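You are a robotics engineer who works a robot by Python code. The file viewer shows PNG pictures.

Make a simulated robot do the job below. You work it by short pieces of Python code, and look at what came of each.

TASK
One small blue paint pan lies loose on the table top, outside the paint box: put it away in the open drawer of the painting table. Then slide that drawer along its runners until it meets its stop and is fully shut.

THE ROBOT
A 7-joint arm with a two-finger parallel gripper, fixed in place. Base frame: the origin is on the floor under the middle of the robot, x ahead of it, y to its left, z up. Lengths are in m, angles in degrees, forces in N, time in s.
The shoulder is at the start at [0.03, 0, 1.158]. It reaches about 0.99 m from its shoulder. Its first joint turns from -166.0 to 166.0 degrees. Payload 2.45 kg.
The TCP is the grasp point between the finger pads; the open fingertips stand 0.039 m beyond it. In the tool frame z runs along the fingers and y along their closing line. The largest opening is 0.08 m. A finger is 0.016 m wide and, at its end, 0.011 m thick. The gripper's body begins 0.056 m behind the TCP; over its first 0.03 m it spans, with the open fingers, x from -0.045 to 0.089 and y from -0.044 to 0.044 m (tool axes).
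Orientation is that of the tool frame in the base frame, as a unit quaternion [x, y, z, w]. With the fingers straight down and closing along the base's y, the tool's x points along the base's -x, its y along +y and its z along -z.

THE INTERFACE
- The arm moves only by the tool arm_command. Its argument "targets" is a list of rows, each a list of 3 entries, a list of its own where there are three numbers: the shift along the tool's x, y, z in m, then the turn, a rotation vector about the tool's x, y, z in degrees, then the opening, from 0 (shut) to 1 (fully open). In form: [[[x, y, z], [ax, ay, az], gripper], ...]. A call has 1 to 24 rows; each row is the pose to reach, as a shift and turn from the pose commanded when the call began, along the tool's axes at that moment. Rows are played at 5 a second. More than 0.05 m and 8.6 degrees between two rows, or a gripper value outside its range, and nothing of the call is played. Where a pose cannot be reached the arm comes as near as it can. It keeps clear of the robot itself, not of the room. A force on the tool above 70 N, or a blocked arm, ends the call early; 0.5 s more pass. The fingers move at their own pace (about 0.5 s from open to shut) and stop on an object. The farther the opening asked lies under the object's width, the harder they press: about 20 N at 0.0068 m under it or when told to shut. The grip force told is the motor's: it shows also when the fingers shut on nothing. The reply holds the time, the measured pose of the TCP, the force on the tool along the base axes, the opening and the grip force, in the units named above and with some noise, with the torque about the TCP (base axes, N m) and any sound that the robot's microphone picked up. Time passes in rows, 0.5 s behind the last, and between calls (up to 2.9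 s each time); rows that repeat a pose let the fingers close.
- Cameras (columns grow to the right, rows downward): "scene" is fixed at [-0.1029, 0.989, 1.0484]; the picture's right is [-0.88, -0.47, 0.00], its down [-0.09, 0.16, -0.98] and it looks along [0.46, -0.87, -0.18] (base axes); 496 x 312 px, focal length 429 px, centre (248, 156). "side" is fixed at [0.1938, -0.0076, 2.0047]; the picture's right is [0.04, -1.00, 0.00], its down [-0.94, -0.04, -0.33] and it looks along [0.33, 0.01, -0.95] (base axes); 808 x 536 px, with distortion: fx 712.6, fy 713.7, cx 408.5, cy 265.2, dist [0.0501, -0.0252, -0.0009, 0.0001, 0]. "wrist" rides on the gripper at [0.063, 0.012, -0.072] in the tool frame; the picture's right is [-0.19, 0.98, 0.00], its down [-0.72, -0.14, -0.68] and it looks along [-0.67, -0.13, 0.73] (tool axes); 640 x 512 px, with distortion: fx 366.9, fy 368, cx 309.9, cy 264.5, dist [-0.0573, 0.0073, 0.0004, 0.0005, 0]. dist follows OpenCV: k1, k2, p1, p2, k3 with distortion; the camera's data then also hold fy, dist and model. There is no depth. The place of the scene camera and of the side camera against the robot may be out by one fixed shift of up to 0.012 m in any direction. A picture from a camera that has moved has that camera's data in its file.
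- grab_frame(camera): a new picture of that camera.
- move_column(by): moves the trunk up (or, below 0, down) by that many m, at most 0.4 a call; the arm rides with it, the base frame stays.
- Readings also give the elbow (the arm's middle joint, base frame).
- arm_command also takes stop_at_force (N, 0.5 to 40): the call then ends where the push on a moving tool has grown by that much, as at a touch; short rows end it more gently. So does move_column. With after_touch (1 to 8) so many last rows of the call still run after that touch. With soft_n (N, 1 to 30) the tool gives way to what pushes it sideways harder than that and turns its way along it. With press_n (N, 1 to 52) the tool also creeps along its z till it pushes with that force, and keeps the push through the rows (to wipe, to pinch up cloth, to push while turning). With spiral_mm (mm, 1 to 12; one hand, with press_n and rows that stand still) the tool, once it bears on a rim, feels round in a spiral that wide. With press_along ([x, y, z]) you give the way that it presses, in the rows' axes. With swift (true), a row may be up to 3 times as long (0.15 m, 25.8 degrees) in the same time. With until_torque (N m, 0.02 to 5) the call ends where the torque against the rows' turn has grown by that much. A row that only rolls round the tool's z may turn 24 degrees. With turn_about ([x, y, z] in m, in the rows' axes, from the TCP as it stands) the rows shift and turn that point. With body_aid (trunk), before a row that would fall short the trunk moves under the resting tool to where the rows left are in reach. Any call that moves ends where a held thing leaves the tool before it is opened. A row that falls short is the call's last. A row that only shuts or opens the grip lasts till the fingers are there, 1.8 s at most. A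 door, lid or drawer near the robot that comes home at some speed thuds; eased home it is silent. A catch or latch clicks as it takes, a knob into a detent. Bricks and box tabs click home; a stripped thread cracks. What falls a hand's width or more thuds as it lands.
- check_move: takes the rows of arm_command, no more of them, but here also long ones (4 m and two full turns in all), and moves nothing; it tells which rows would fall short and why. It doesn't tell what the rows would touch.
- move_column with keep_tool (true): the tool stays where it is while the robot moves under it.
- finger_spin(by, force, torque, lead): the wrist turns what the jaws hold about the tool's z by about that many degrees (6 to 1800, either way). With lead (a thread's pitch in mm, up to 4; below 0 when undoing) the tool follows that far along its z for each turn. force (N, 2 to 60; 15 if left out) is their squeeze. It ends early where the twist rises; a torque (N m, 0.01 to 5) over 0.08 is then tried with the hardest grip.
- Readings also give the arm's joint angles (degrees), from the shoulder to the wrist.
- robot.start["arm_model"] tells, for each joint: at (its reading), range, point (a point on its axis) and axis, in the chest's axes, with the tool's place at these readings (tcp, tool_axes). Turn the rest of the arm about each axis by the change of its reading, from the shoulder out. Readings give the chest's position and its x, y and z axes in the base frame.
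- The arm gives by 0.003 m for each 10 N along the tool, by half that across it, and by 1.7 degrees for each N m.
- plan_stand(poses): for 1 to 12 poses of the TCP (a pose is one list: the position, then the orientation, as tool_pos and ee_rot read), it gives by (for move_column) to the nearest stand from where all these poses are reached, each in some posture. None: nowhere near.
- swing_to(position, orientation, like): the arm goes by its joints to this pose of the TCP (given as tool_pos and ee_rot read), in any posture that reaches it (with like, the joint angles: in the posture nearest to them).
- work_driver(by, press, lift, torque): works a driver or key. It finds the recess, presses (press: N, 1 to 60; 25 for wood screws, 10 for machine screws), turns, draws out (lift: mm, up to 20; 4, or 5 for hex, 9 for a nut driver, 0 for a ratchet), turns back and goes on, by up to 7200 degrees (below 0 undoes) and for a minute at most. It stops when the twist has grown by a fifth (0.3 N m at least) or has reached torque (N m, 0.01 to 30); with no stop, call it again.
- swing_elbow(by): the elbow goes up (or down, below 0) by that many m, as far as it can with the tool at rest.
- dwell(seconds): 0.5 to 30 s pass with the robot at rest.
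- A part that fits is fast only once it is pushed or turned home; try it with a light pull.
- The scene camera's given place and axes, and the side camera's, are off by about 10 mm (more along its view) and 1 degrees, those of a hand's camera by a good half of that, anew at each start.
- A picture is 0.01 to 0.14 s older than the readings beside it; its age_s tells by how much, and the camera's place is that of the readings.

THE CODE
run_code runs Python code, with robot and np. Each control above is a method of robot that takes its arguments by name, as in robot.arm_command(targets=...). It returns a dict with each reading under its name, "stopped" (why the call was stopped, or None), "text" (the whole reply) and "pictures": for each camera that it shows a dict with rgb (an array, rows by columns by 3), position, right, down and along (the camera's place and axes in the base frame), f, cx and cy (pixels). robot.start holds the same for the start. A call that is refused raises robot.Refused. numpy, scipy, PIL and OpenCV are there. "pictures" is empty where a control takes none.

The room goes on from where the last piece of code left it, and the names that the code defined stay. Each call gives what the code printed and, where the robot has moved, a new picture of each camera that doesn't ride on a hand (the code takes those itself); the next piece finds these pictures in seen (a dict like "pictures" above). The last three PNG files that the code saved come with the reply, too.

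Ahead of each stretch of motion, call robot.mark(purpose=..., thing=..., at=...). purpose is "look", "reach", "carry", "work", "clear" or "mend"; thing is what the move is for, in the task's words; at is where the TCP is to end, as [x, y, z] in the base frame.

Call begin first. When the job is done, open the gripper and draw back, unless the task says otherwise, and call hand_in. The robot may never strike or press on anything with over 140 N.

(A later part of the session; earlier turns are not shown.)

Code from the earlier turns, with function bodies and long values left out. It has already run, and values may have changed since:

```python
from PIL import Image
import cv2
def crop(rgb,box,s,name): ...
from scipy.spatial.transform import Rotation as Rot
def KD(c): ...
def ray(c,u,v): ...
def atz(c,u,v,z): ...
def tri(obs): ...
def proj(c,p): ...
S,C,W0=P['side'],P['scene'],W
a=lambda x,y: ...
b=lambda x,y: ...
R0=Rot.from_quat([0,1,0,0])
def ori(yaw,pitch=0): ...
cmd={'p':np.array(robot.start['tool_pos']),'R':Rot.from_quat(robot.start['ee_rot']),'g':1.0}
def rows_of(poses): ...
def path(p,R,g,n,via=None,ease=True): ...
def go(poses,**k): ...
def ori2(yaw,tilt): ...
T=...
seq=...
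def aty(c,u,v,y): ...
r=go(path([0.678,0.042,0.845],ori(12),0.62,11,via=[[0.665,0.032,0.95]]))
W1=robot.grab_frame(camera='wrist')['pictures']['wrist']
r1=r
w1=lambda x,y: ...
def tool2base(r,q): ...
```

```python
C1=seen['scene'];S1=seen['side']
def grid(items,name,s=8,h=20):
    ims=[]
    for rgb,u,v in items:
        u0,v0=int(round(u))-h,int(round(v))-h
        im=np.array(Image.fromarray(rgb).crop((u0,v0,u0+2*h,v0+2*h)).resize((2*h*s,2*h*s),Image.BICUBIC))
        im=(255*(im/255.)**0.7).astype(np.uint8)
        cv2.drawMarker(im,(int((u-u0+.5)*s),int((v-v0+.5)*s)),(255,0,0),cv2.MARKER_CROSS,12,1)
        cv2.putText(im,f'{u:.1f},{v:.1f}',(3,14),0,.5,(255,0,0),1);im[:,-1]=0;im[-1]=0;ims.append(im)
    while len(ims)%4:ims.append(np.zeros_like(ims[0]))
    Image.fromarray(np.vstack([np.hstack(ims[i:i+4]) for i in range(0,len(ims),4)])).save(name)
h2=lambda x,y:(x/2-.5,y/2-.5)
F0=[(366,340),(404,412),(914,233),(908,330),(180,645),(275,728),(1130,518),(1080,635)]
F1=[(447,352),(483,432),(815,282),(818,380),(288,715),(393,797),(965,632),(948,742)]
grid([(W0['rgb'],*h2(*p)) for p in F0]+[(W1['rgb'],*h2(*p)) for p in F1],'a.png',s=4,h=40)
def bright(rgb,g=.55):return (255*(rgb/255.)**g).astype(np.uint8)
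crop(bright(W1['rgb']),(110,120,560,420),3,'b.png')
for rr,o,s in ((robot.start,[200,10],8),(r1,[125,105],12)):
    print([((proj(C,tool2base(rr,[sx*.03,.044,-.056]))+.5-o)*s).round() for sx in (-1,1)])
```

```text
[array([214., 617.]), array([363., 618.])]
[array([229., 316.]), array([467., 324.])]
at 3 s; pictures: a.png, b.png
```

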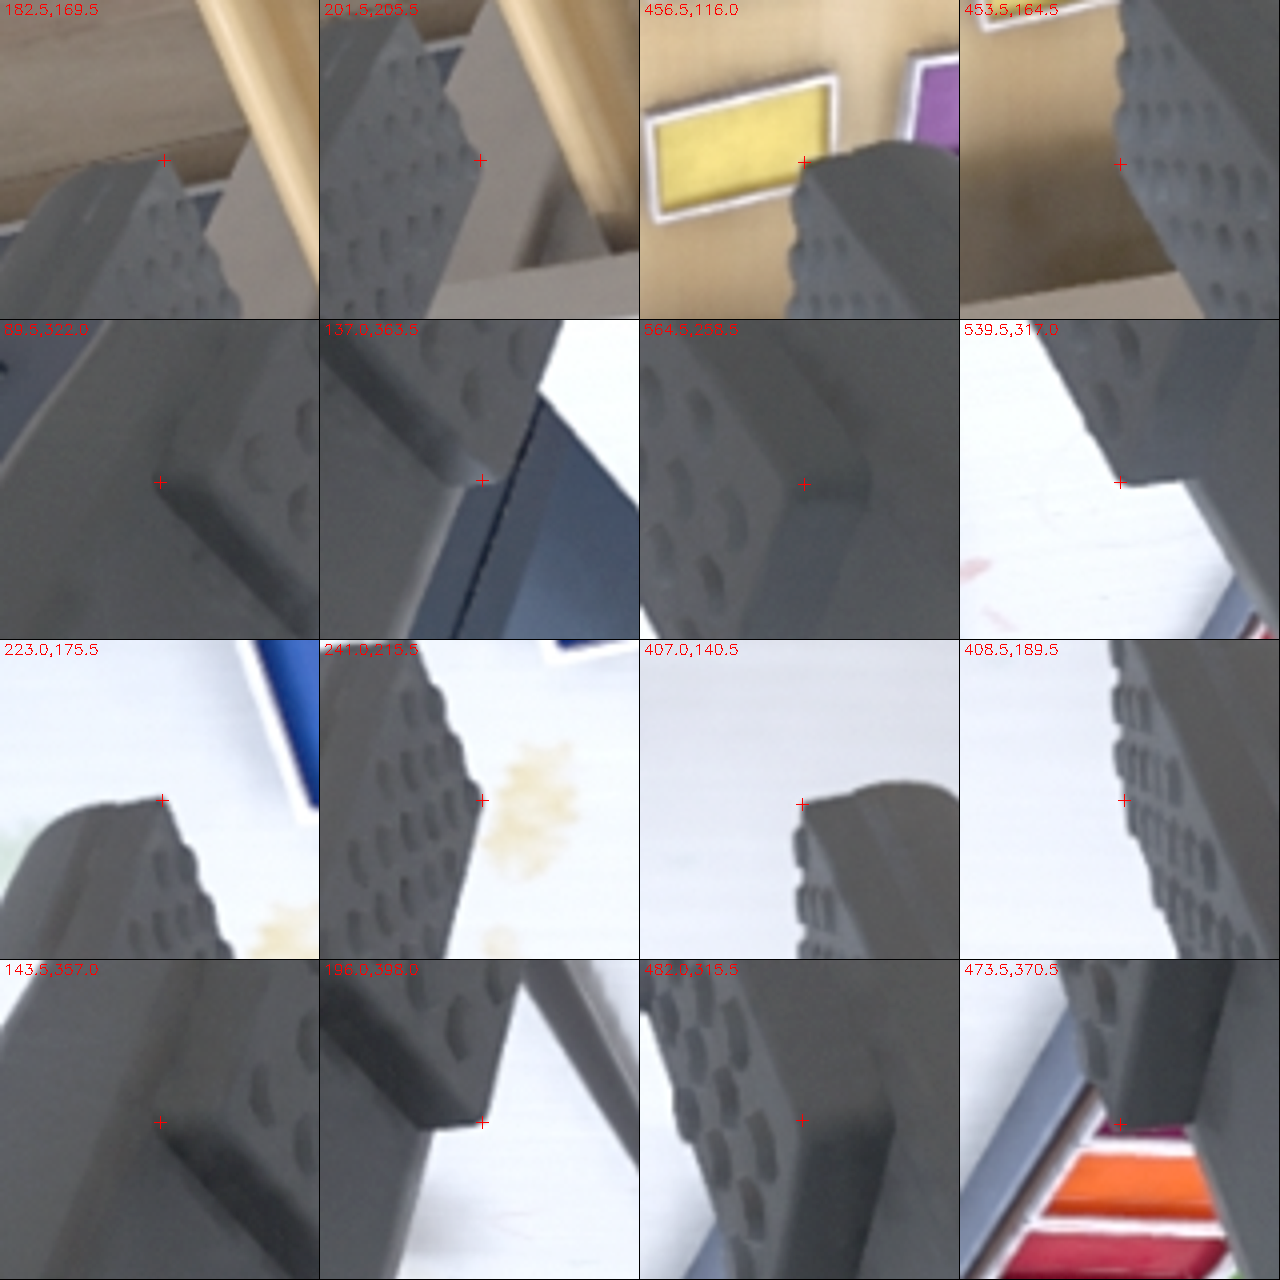

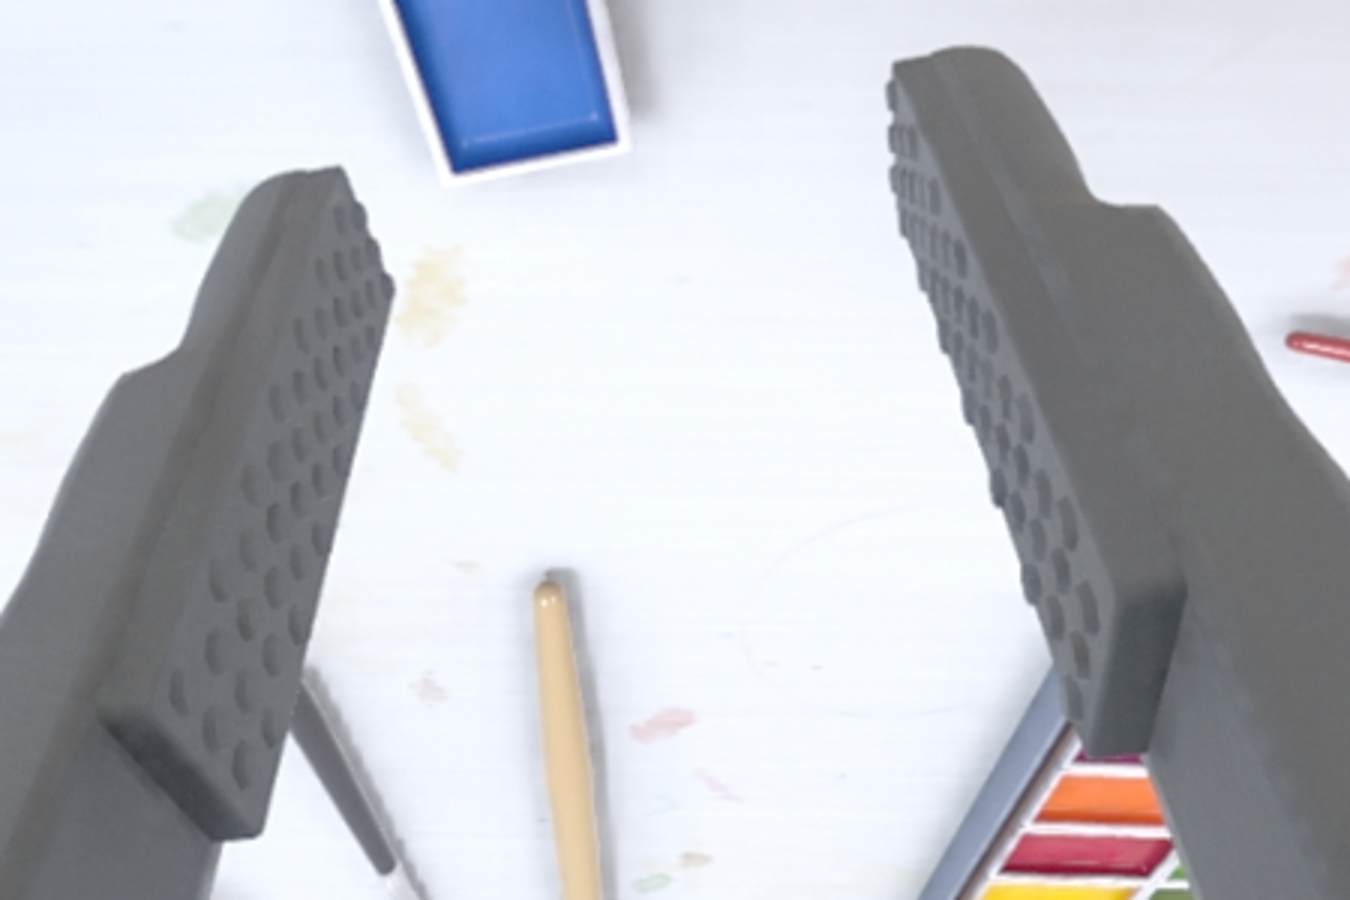

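```python
from scipy.optimize import least_squares
views={'S':(S,None),'C':(C,None),'W0':(W0,robot.start),'W1':(W1,r1)}
A_=lambda x,y:('S',280+x/5-.5,200+y/5-.5)
B_=lambda x,y:('C',90+x/6-.5,130+y/6-.5)
H=lambda n,x,y:(n,x/2-.5,y/2-.5)
pts={ # name:(zgroup,obs)
'p0':('pan',[H('W1',640,340),A_(509,141)]),
'p1':('pan',[H('W1',517,364),A_(583,129),('W0',380+430/4-.5,1035/4-.5)]),
'p2':('pan',[H('W1',438,141),A_(604,247),('W0',380+402/4-.5,893/4-.5)]),
'p3':('pan',[H('W1',591,100),A_(530,260)]),
'stain':('tab',[H('W1',88,440),H('W0',738,577),A_(890,82),B_(503,237)]),
'ystain':('tab',[H('W1',508,438),H('W0',950,546),A_(600,74)]),
'ystain2':('tab',[H('W1',505,525),H('W0',938,586),A_(614,5)]),
'gstain':('tab',[H('W0',892,533),A_(680,117)]),
'gs2':('tab',[H('W0',360,626),('S',574,220.5)]),
'pink':('tab',[H('W1',1127,417),A_(190,81)]),
'pink2':('tab',[H('W1',662,722),H('W0',1002,683)]),
'brown':('tab',[H('W1',684,813),H('W0',1004,738)]),
'green3':('tab',[H('W1',655,828),H('W0',986,751)]),
'redb':(None,[H('W1',1078,467),A_(217,50),B_(150,339)]),
'wb':(None,[H('W1',585,628),H('W0',973,632),('S',391.5,180),B_(237,266)]),
'wbtip':(None,[H('W1',613,892),H('W0',953,798),('S',391.5,89)]),
'bbtip':(None,[H('W1',505,868),H('W0',881,792),('S',417.5,97)]),
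'bb':(None,[H('W0',851,619),('S',427.5,193),B_(365,243)]),
'tc':('tab',[('S',609,262),B_(890,162)]),
'fLo':('fr',[A_(60,740),B_(575,532)]),
'fLi':('fr',[A_(65,690),B_(535,521)]),
'fRo':('fr',[H('W0',290,99),B_(1046,290),('S',532.5,355.5)]),
'fRi':('fr',[H('W0',312,151),B_(1010,287),('S',531.5,345.5)]),
'hL':('h',[A_(525,870),B_(850,523)]),
'hR':('h',[A_(792,877),B_(955,462)]),
'red':('dp',[A_(611,618),H('W0',886,111)]),
'yellow':('dp',[A_(615,483),H('W0',883,226)]),
'purple':('dp',[A_(450,478),H('W0',1014,203)]),
'green':('dp',[A_(285,472),H('W0',1147,180)]),
'orange':('dp',[A_(277,608),H('W0',1176,58)]),
}
fing={'W0':{('A',-1):(182.5,169.5),('B',-1):(201.5,205.5),('A',1):(456.5,116),('B',1):(453,160),('C',-1):(100,319),('D',-1):(141,363),('C',1):(562,258),('D',1):(540,317)},
'W1':{('A',-1):(223.5,175.5),('B',-1):(241,216),('A',1):(407,140.5),('B',1):(407,183),('C',-1):(155,355),('D',-1):(196.5,398),('C',1):(482,316),('D',1):(472,371)}}
sfing={'W0':{1:(200+253/8-.5,10+891/8-.5),-1:(200+375/8-.5,10+871/8-.5)},'W1':{1:(125+335/12-.5,105+700/12-.5),-1:(125+455/12-.5,105+654/12-.5)}}
def corr(c,rr,e):
    c=dict(c);M=np.array([c['right'],c['down'],c['along']])
    Rt=Rot.from_quat(rr['ee_rot']) if rr is not None else Rot.identity()
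    c['position']=np.array(c['position'])+Rt.apply(e[:3])
    M=Rot.from_rotvec(Rt.apply(e[3:])).apply(M)
    c['right'],c['down'],c['along']=M;return c
extra=[]
def fit(gapsig=0.003,verbose=True):
    init={'eS':np.zeros(6),'eC':np.zeros(6),'eW':np.zeros(6),'fw':[.008,.008],'zr':[0.]}
    for g,z in dict(pan=.775,tab=.765,fr=.73,h=.685,dp=.65).items():init['z'+g]=[z]
    for n,(g,ob) in pts.items():init[n]=tri([(views[v][0],x,y) for v,x,y in ob])[0]
    for v in fing:init['d'+v]=[0,0]
    sl={};i=0
    for k,v in init.items():sl[k]=slice(i,i+len(v));i+=len(v)
    def un(x):
        q={k:x[s] for k,s in sl.items()}
        return q,{v:corr(c,rr,q['e'+v[0]]) for v,(c,rr) in views.items()}
    def res(x,show=False):
        q,cam=un(x);o=[]
        def add(n,e,s):
            o.extend(np.atleast_1d(e/s))
            if show and np.abs(e/s).max()>1.5:print('res',n,np.round(e,4))
        for k,sp,sr in(('eS',.01,.8),('eC',.01,.8),('eW',.004,.5)):add(k,q[k][:3],sp);add(k,np.degrees(q[k][3:]),sr)
        for n,(g,ob) in pts.items():
            for v,u_,v_ in ob:add((n,v),proj(cam[v],q[n])-[u_,v_],1.2 if v[0]=='W' else .6)
            if g:add(n,q[n][2]-q['z'+g][0],.0003)
        for v,F in fing.items():
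            rr=views[v][1];d,e=q['d'+v];h=rr['opening']/2+e
            add('gap',e-.0005,gapsig)
            if rr['opening']>.079:add('d',d,.0005)
            for (k,sy),uv in F.items():
                p=[(1 if k in'AC' else -1)*q['fw'][int(k in 'CD')],sy*h,(.039 if k in'AB' else q['zr'][0])-d]
                add((v,k,sy),proj(cam[v],tool2base(rr,p))-uv,1.5 if k in 'AD' else 3)
            for sy,uv in sfing.get(v,{}).items():
                add((v,'scene',sy),proj(cam['C'],tool2base(rr,[0,sy*(h+.005),.039-d]))-uv,.5)
        for f in extra:add(*f(q))
        return np.array(o)
    s=least_squares(res,np.concatenate([np.array(v,float) for v in init.values()]),loss='soft_l1',x_scale=.01)
    res(s.x,True);q,cam=un(s.x);sd=np.sqrt(np.diag(np.linalg.pinv(s.jac.T@s.jac)))
    print('cost',s.cost)
    for k in q:
        if verbose or k not in pts:print(k,q[k].round(4),sd[sl[k]].round(4))
    return q,cam
q,cam=fit()
```

```text
res eW [-0.0083 -0.0019  0.0067]
res ('hL', 'C') [1.0402 0.0337]
res ('W0', 'A', -1) [4.8674 0.6437]
res ('W0', 'C', -1) [8.578  0.6678]
res ('W0', 'D', -1) [ 6.9514 -0.2295]
res ('W0', 'D', 1) [ 3.2632 -0.7589]
res ('W1', 'D', -1) [-4.302   0.3901]
cost 31.56400312126782
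eS [ 0.0058 -0.0032 -0.0081 -0.0091 -0.0035 -0.0059] [0.0082 0.0087 0.0048 0.0065 0.0064 0.0032]
eC [ 0.0071 -0.0055  0.0007  0.0057 -0.0104 -0.0141] [0.006  0.0052 0.0059 0.0035 0.005  0.0049]
eW [-0.0083 -0.0019  0.0067  0.0087 -0.0001  0.0086] [0.0008 0.0004 0.0016 0.0025 0.0026 0.0025]
fw [0.007  0.0078] [0.0004 0.0003]
zr [-0.0215] [0.001]
zpan [0.7683] [0.0022]
ztab [0.7607] [0.0018]
zfr [0.7253] [0.0017]
zh [0.6808] [0.002]
zdp [0.6523] [0.0033]
p0 [0.7006 0.044  0.7683] [0.0013 0.0006 0.0022]
p1 [0.7064 0.0172 0.7683] [0.0013 0.0007 0.0022]
p2 [0.6608 0.0069 0.7683] [0.001  0.0006 0.0022]
p3 [0.6543 0.0346 0.7683] [0.001  0.0005 0.0022]
stain [ 0.7325 -0.0984  0.7608] [0.0012 0.0012 0.0018]
ystain [0.732  0.0115 0.7607] [0.0012 0.0007 0.0018]
ystain2 [0.7613 0.0076 0.7607] [0.0013 0.0008 0.0018]
gstain [ 0.716  -0.0191  0.7607] [0.0015 0.001  0.0018]
gs2 [ 0.7312 -0.3163  0.7607] [0.002  0.0017 0.0018]
pink [0.7237 0.1653 0.7607] [0.0011 0.0009 0.0018]
pink2 [0.8599 0.0552 0.7607] [0.0025 0.001  0.0018]
brown [0.9314 0.0676 0.7607] [0.0028 0.0012 0.0018]
green3 [0.9461 0.056  0.7608] [0.003  0.0014 0.0018]
redb [0.7358 0.1558 0.7649] [0.0012 0.001  0.0018]
wb [0.8007 0.029  0.7648] [0.0017 0.0008 0.002 ]
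wbtip [0.9973 0.0367 0.7697] [0.0031 0.0013 0.0025]
bbtip [ 0.9844 -0.0158  0.7644] [0.003  0.0013 0.0025]
bb [ 0.7763 -0.04    0.7644] [0.0017 0.0011 0.0022]
tc [ 0.6501 -0.3768  0.7607] [0.0021 0.002  0.0018]
fLo [0.4783 0.198  0.7253] [0.0015 0.0015 0.0017]
fLi [0.4971 0.1977 0.7253] [0.0014 0.0015 0.0017]
fRo [ 0.4788 -0.2376  0.7253] [0.0013 0.0015 0.0017]
fRi [ 0.4977 -0.2371  0.7253] [0.0014 0.0014 0.0017]
hL [0.4462 0.0296 0.6808] [0.0017 0.0015 0.002 ]
hR [ 0.4465 -0.0697  0.6808] [0.0015 0.0015 0.002 ]
red [0.5498 0.001  0.6523] [0.0015 0.0012 0.0033]
yellow [0.6046 0.001  0.6523] [0.0017 0.0012 0.0033]
purple [0.6046 0.0662 0.6523] [0.0016 0.0013 0.0033]
green [0.6046 0.1313 0.6523] [0.0016 0.0016 0.0033]
orange [0.5497 0.1311 0.6524] [0.0014 0.0016 0.0033]
dW0 [0.0001 0.0014] [0.0005 0.0007]
dW1 [0.0097 0.0014] [0.0006 0.0005]
at 3 s; pictures: none, as the robot has not moved
```

```python
robot.mark(purpose='reach',thing='small blue paint pan',at=[0.6805,0.0257,0.786])
r2=go(path([0.6805,0.0257,0.802],ori(12.3),0.475,5,via=[[0.6805,0.0257,0.83]]))
W2=robot.grab_frame(camera='wrist')['pictures']['wrist']
crop(W2['rgb'],(0,0,640,512),2,'a.png')
crop(bright(W2['rgb']),(130,100,530,440),3,'b.png')
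C2=robot.grab_frame(camera='scene')['pictures']['scene']
crop(C2['rgb'],(125,115,205,195),12,'c.png')
```

```text
clock: 4.4
tool_pos: [0.6792, 0.0254, 0.8018]
ee_rot: [-0.106, 0.994, -0.001, -0.001]
force: [0.0, -0.2, 0.3]
ft_torque: [-0.03, -0.03, 0.0]
opening: 0.0388
gripper_force: 0.1
joint angles: [4.6, 68.0, 11.5, 74.8, -17.0, 39.1, 1.0]
elbow: [0.4206, -0.0245, 1.2764]
joints allow a turn about the tool's z of: [210.0, -200.0]
trunk travel left (down, up): [-0.187, 0.353]
chest position: [-0.0003, 0.0006, 1.1573]
chest axes: [[1.0, -0.0002, -0.0003], [0.0002, 1.0, 0.0], [0.0003, 0.0, 1.0]]
at 4 s; pictures: scene, side, a.png, b.png, c.png
```

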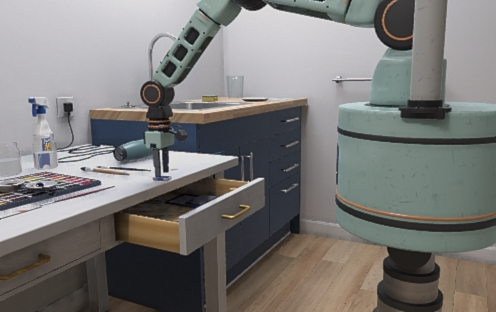

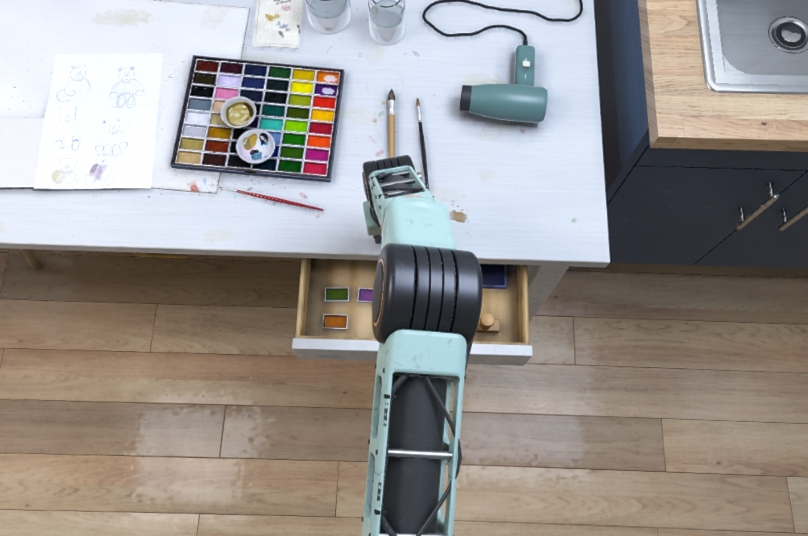

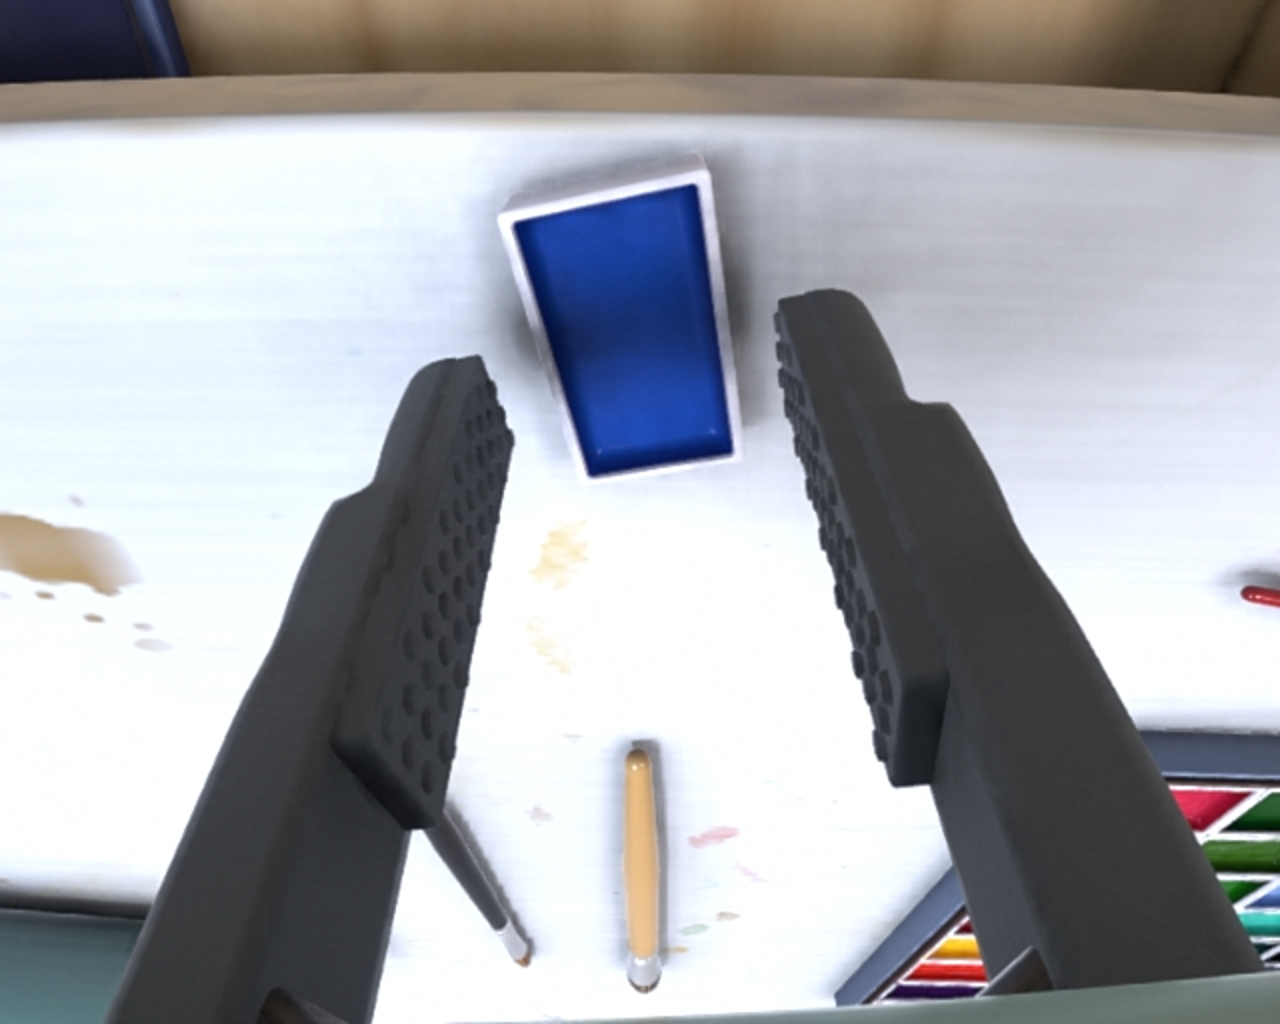

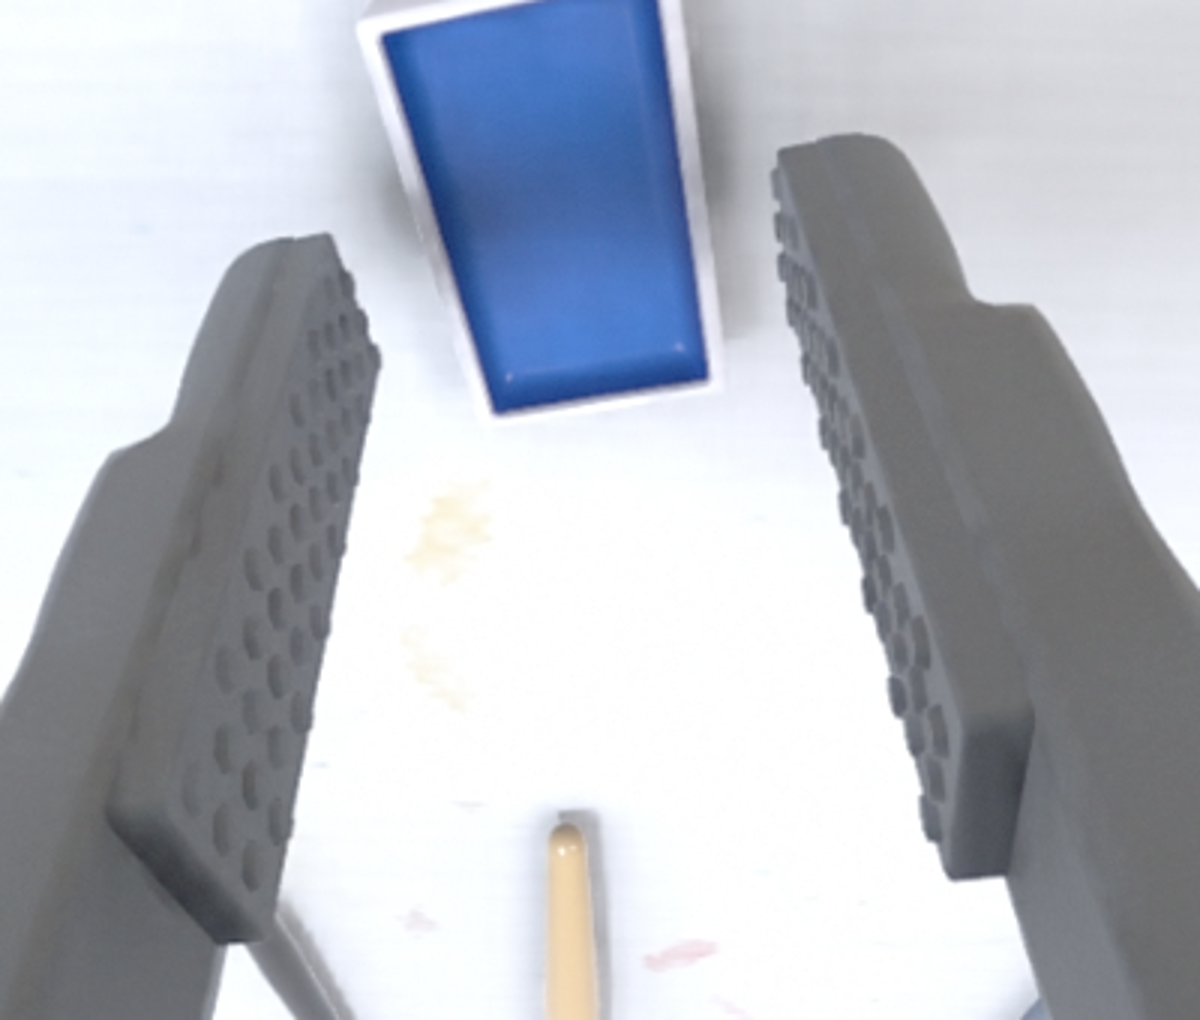

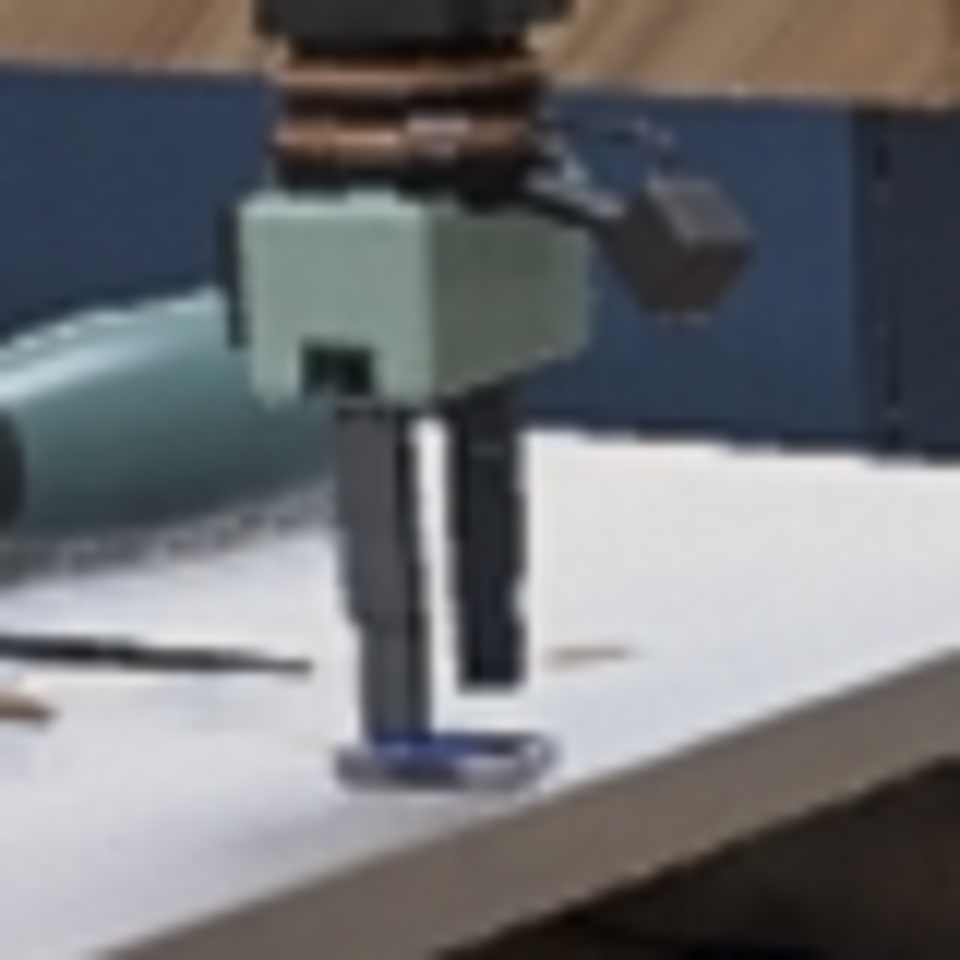

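```python
views['W2']=(W2,r2)
for n,p in dict(p0=(742,461),p1=(583,484),p2=(497,214),p3=(709,168),ystain=(561,553),ystain2=(550,645),pink2=(713,836),brown=(727,916),green3=(694,930),redb=(1242,594),wb=(638,750),wbtip=(645,992),bbtip=(526,966)).items():
    pts[n][1].append(H('W2',*p))
pts['dot1']=('tab',[H('W1',124,502),H('W2',94,618)])
pts['dot2']=('tab',[H('W1',84,482),H('W2',45,595)])
pts['dot3']=('tab',[H('W1',114,391),H('W2',75,500)])
pts['dot4']=('tab',[H('W1',336,258),H('W2',354,352)])
t3=lambda x,y:(130+x/3-.5,100+y/3-.5)
fing['W2']={('A',-1):t3(330,234),('B',-1):t3(381,360),('A',1):t3(779,150),('B',1):t3(783,280),('C',-1):t3(160,808),('D',-1):t3(270,938),('C',1):t3(965,730),('D',1):t3(950,879)}
sfing['W2']={-1:(125+490/12-.5,115+686/12-.5)}
q,cam=fit(verbose=False)
cs=np.array([q[f'p{i}'] for i in range(4)]);L=(cs[0]-cs[3]+cs[1]-cs[2])/2;Wd=(cs[0]-cs[1]+cs[3]-cs[2])/2
print(cs.mean(0).round(4),np.linalg.norm(L).round(4),np.degrees(np.arctan2(L[1],L[0])).round(1),np.linalg.norm(Wd).round(4))
print(Rot.from_quat(r2['ee_rot']).inv().apply(cs.mean(0)-r2['tool_pos']))
```

```text
res eW [-0.008  -0.003   0.0072]
res ('pink2', 'W0') [-0.8074 -2.0767]
res ('hL', 'C') [0.9917 0.0321]
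res ('W0', 'A', -1) [6.4894 0.9018]
res ('W0', 'A', 1) [1.037  3.2548]
res ('W0', 'C', -1) [13.4711  0.7313]
res ('W0', 'D', -1) [10.9624 -0.3731]
res ('W0', 'D', 1) [ 3.4561 -1.2808]
res ('W2', 'A', -1) [-2.8869 -1.1432]
res ('W2', 'B', -1) [-4.6267 -2.3012]
res ('W2', 'A', 1) [-4.1942 -0.4916]
res ('W2', 'C', -1) [-4.7349  0.7092]
res ('W2', 'D', -1) [-4.0139  1.6568]
res ('W2', 'D', 1) [-3.0519 -0.0703]
cost 58.726743580592185
eS [ 0.0114 -0.0062 -0.0126 -0.007  -0.0005 -0.0032] [0.0094 0.0093 0.0049 0.007  0.0074 0.003 ]
eC [ 0.0078 -0.0105 -0.0007  0.006  -0.0121 -0.0126] [0.0059 0.0051 0.0058 0.0036 0.0048 0.005 ]
eW [-0.008  -0.003   0.0072  0.0035 -0.0023  0.0044] [0.0008 0.0003 0.0016 0.002  0.0021 0.0021]
fw [0.007  0.0077] [0.0003 0.0002]
zr [-0.0209] [0.0009]
zpan [0.7712] [0.0019]
ztab [0.762] [0.0016]
zfr [0.7263] [0.0016]
zh [0.6818] [0.002]
zdp [0.6556] [0.0031]
dW0 [0.0001 0.0011] [0.0005 0.0007]
dW1 [0.0098 0.0012] [0.0006 0.0004]
dW2 [0.0145 0.0009] [0.0006 0.0005]
[0.6793 0.0262 0.7712] 0.0461 12.4 0.0272
[-0.00032873  0.00081874  0.03062626]
at 4 s; pictures: none, as the robot has not moved
```

```python
r3=go(path([0.6802,0.0261,0.7858],ori(12.3),0.43,4,ease=False),stop_at_force=3)
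W3=robot.grab_frame(camera='wrist')['pictures']['wrist']
crop(W3['rgb'],(130,80,530,420),3,'a.png')
crop(robot.grab_frame(camera='scene')['pictures']['scene']['rgb'],(125,115,205,195),12,'b.png')
```

```text
clock: 5.9
tool_pos: [0.6796, 0.0253, 0.7859]
ee_rot: [-0.105, 0.994, 0.002, 0.001]
force: [0.1, -0.7, -0.3]
ft_torque: [-0.01, 0.01, 0.03]
opening: 0.0355
gripper_force: 0.0
joint angles: [4.6, 69.6, 11.2, 74.3, -17.1, 37.5, 0.9]
elbow: [0.4251, -0.0256, 1.2635]
joints allow a turn about the tool's z of: [210.0, -200.0]
trunk travel left (down, up): [-0.187, 0.353]
chest position: [-0.0003, 0.0006, 1.1573]
chest axes: [[1.0, -0.0002, -0.0004], [0.0002, 1.0, 0.0], [0.0004, 0.0, 1.0]]
at 6 s; pictures: scene, side, a.png, b.png
```

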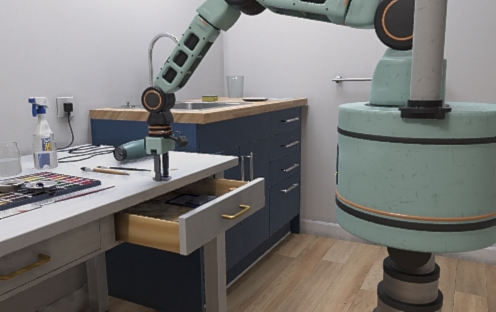

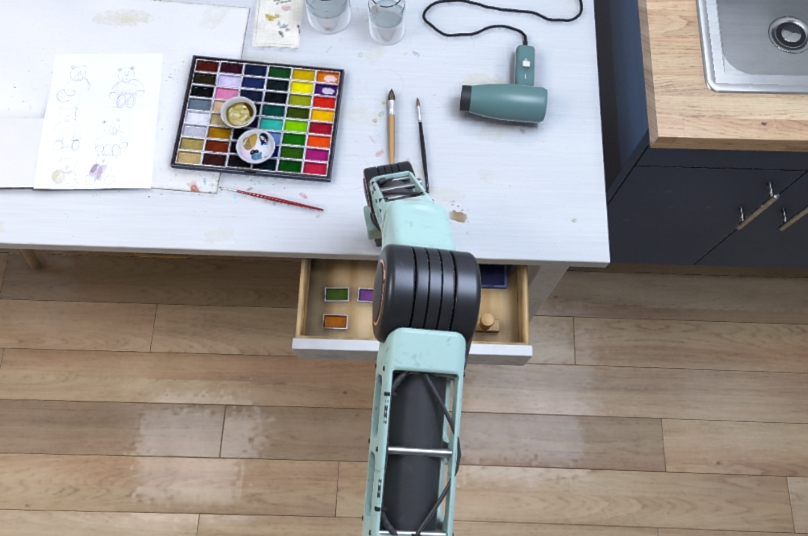

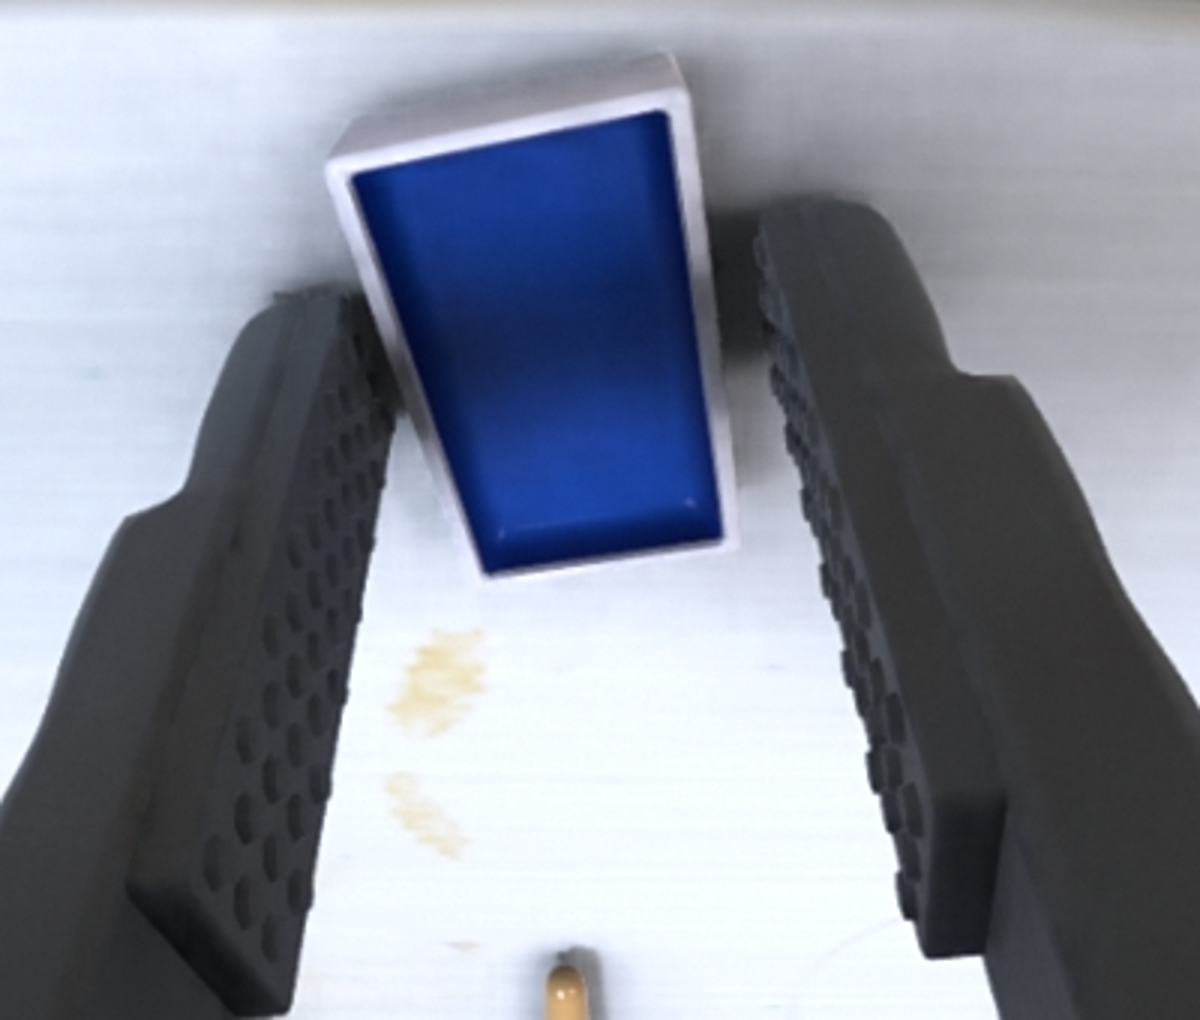

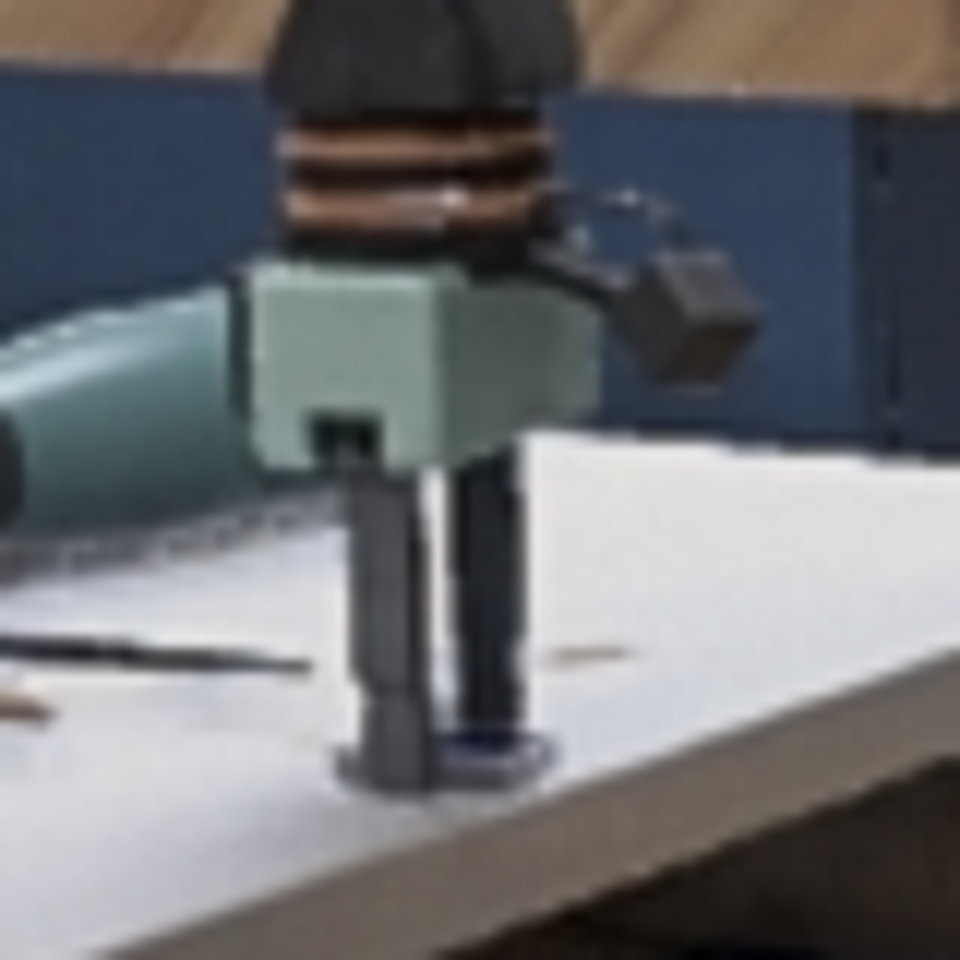

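```python
p=cmd['p'].copy();R=cmd['R']
r4=go([(p,R,0.27),(p+[0,0,-0.0015],R,0.27)])
W4=robot.grab_frame(camera='wrist')['pictures']['wrist']
crop(W4['rgb'],(130,80,530,420),3,'a.png')
for k in ('red','orange','purple','yellow','green','fLi','fLo','hL','hR'):print(k,q[k].round(4))
```

```text
clock: 7.3
tool_pos: [0.6789, 0.0245, 0.7864]
ee_rot: [-0.105, 0.994, 0.002, 0.001]
force: [-0.5, 0.4, 0.7]
ft_torque: [0.01, 0.0, 0.0]
opening: 0.0283
gripper_force: 19.6
joint angles: [4.6, 69.7, 11.3, 74.2, -17.1, 37.5, 0.9]
elbow: [0.4251, -0.0256, 1.2635]
joints allow a turn about the tool's z of: [210.0, -200.0]
trunk travel left (down, up): [-0.187, 0.353]
chest position: [-0.0003, 0.0007, 1.1573]
chest axes: [[1.0, -0.0002, -0.0003], [0.0002, 1.0, 0.0], [0.0003, 0.0, 1.0]]
red [0.549  0.0016 0.6556]
orange [0.5486 0.1309 0.6557]
purple [0.6033 0.0665 0.6556]
yellow [0.6035 0.0017 0.6556]
green [0.6032 0.1313 0.6557]
fLi [0.497  0.1971 0.7263]
fLo [0.4783 0.1974 0.7262]
hL [0.4466 0.0299 0.6818]
hR [ 0.4471 -0.069   0.6818]
at 7 s; pictures: scene, side, a.png
```

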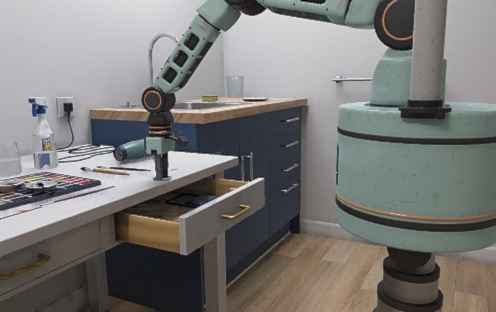

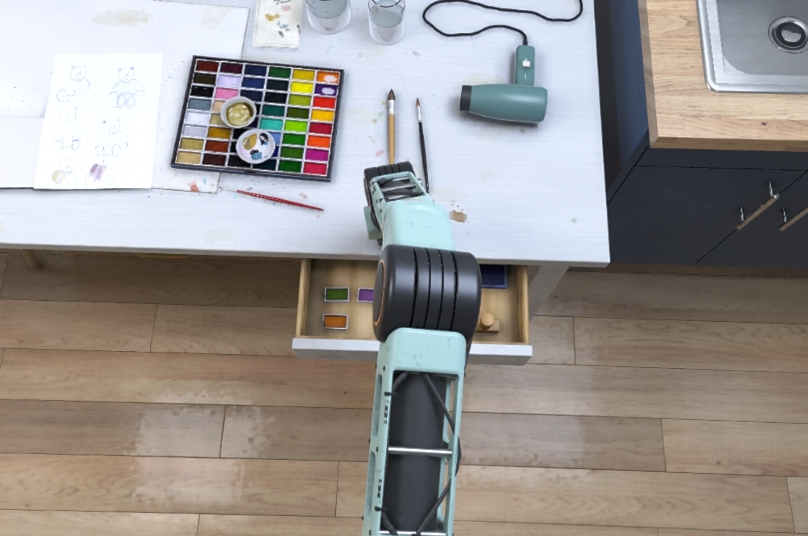

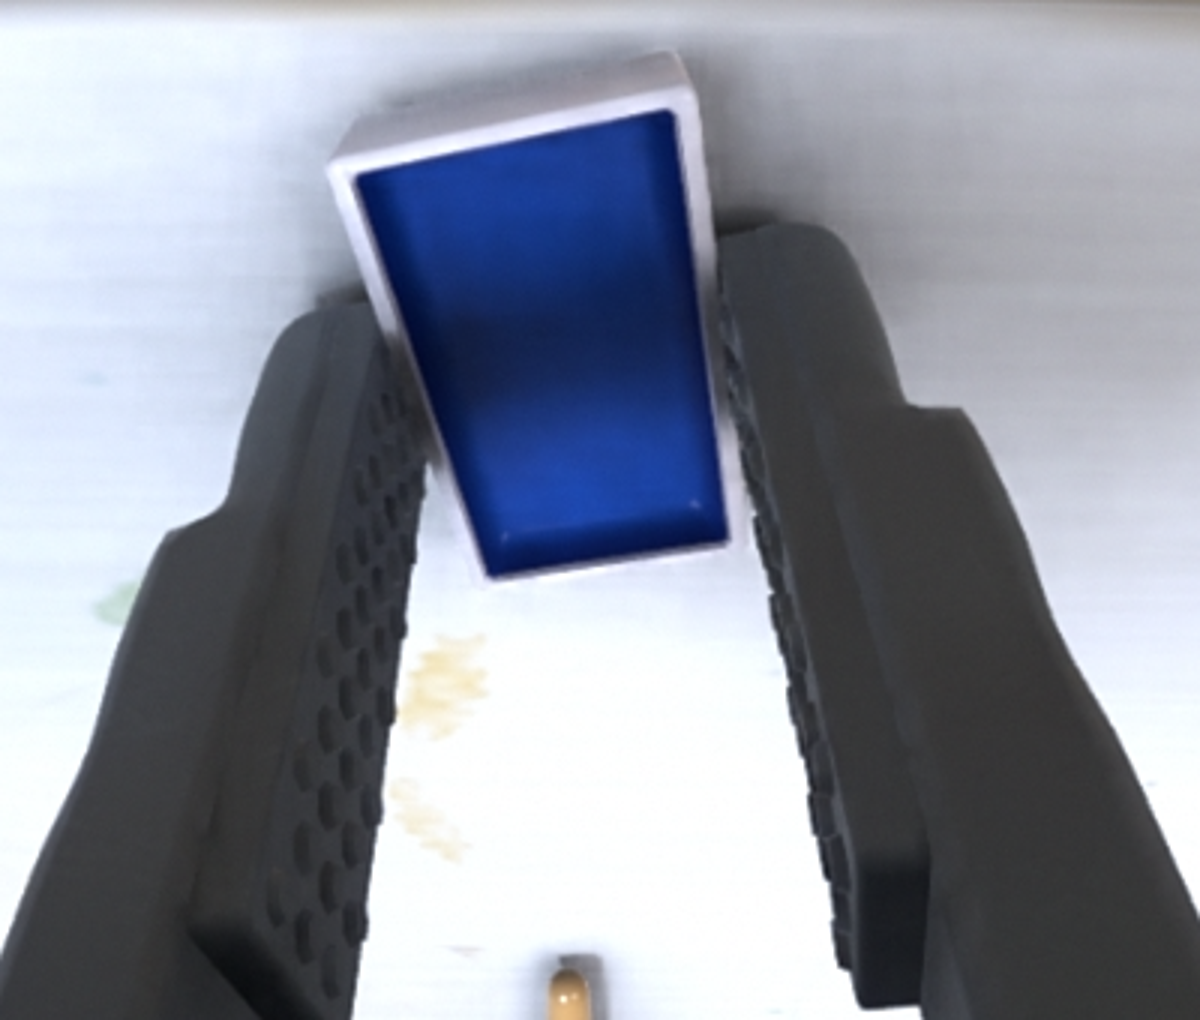

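```python
robot.mark(purpose='carry',thing='small blue paint pan',at=[0.550,0.066,0.670])
ps=path([0.551,0.066,0.712],ori(90),0.27,16,via=[[0.68,0.026,0.87],[0.55,0.066,0.85],[0.551,0.066,0.80]])
print(np.array([p for p,_,_ in ps]).round(3))
ck=robot.check_move(targets=rows_of(ps))['text'];print(ck)
if 'every row' in ck:
    r5=go(ps)
    W5=robot.grab_frame(camera='wrist')['pictures']['wrist']
    crop(W5['rgb'],(0,0,640,512),2,'a.png')
    crop(robot.grab_frame(camera='scene')['pictures']['scene']['rgb'],(90,130,290,270),6,'b.png')
```

```text
[[0.68  0.026 0.788]
 [0.679 0.026 0.796]
 [0.675 0.028 0.809]
 [0.666 0.03  0.822]
 [0.652 0.035 0.832]
 [0.633 0.041 0.838]
 [0.611 0.047 0.837]
 [0.591 0.054 0.83 ]
 [0.574 0.059 0.817]
 [0.562 0.062 0.799]
 [0.556 0.065 0.779]
 [0.552 0.066 0.759]
 [0.551 0.066 0.74 ]
 [0.551 0.066 0.725]
 [0.551 0.066 0.715]
 [0.551 0.066 0.712]]
every row is in reach
clock: 11.0
tool_pos: [0.5493, 0.0646, 0.7129]
ee_rot: [-0.705, 0.709, 0.002, 0.001]
force: [0.2, -0.9, -0.2]
ft_torque: [-0.01, -0.02, -0.01]
opening: 0.0283
gripper_force: 19.4
joint angles: [5.9, 70.3, 16.4, 96.9, -48.7, 20.4, -43.0]
elbow: [0.4245, -0.0275, 1.2572]
joints allow a turn about the tool's z of: [310.0, -140.0]
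trunk travel left (down, up): [-0.187, 0.353]
chest position: [-0.0003, 0.0006, 1.1573]
chest axes: [[1.0, -0.0002, -0.0003], [0.0002, 1.0, 0.0], [0.0003, 0.0, 1.0]]
at 11 s; pictures: scene, side, a.png, b.png
```

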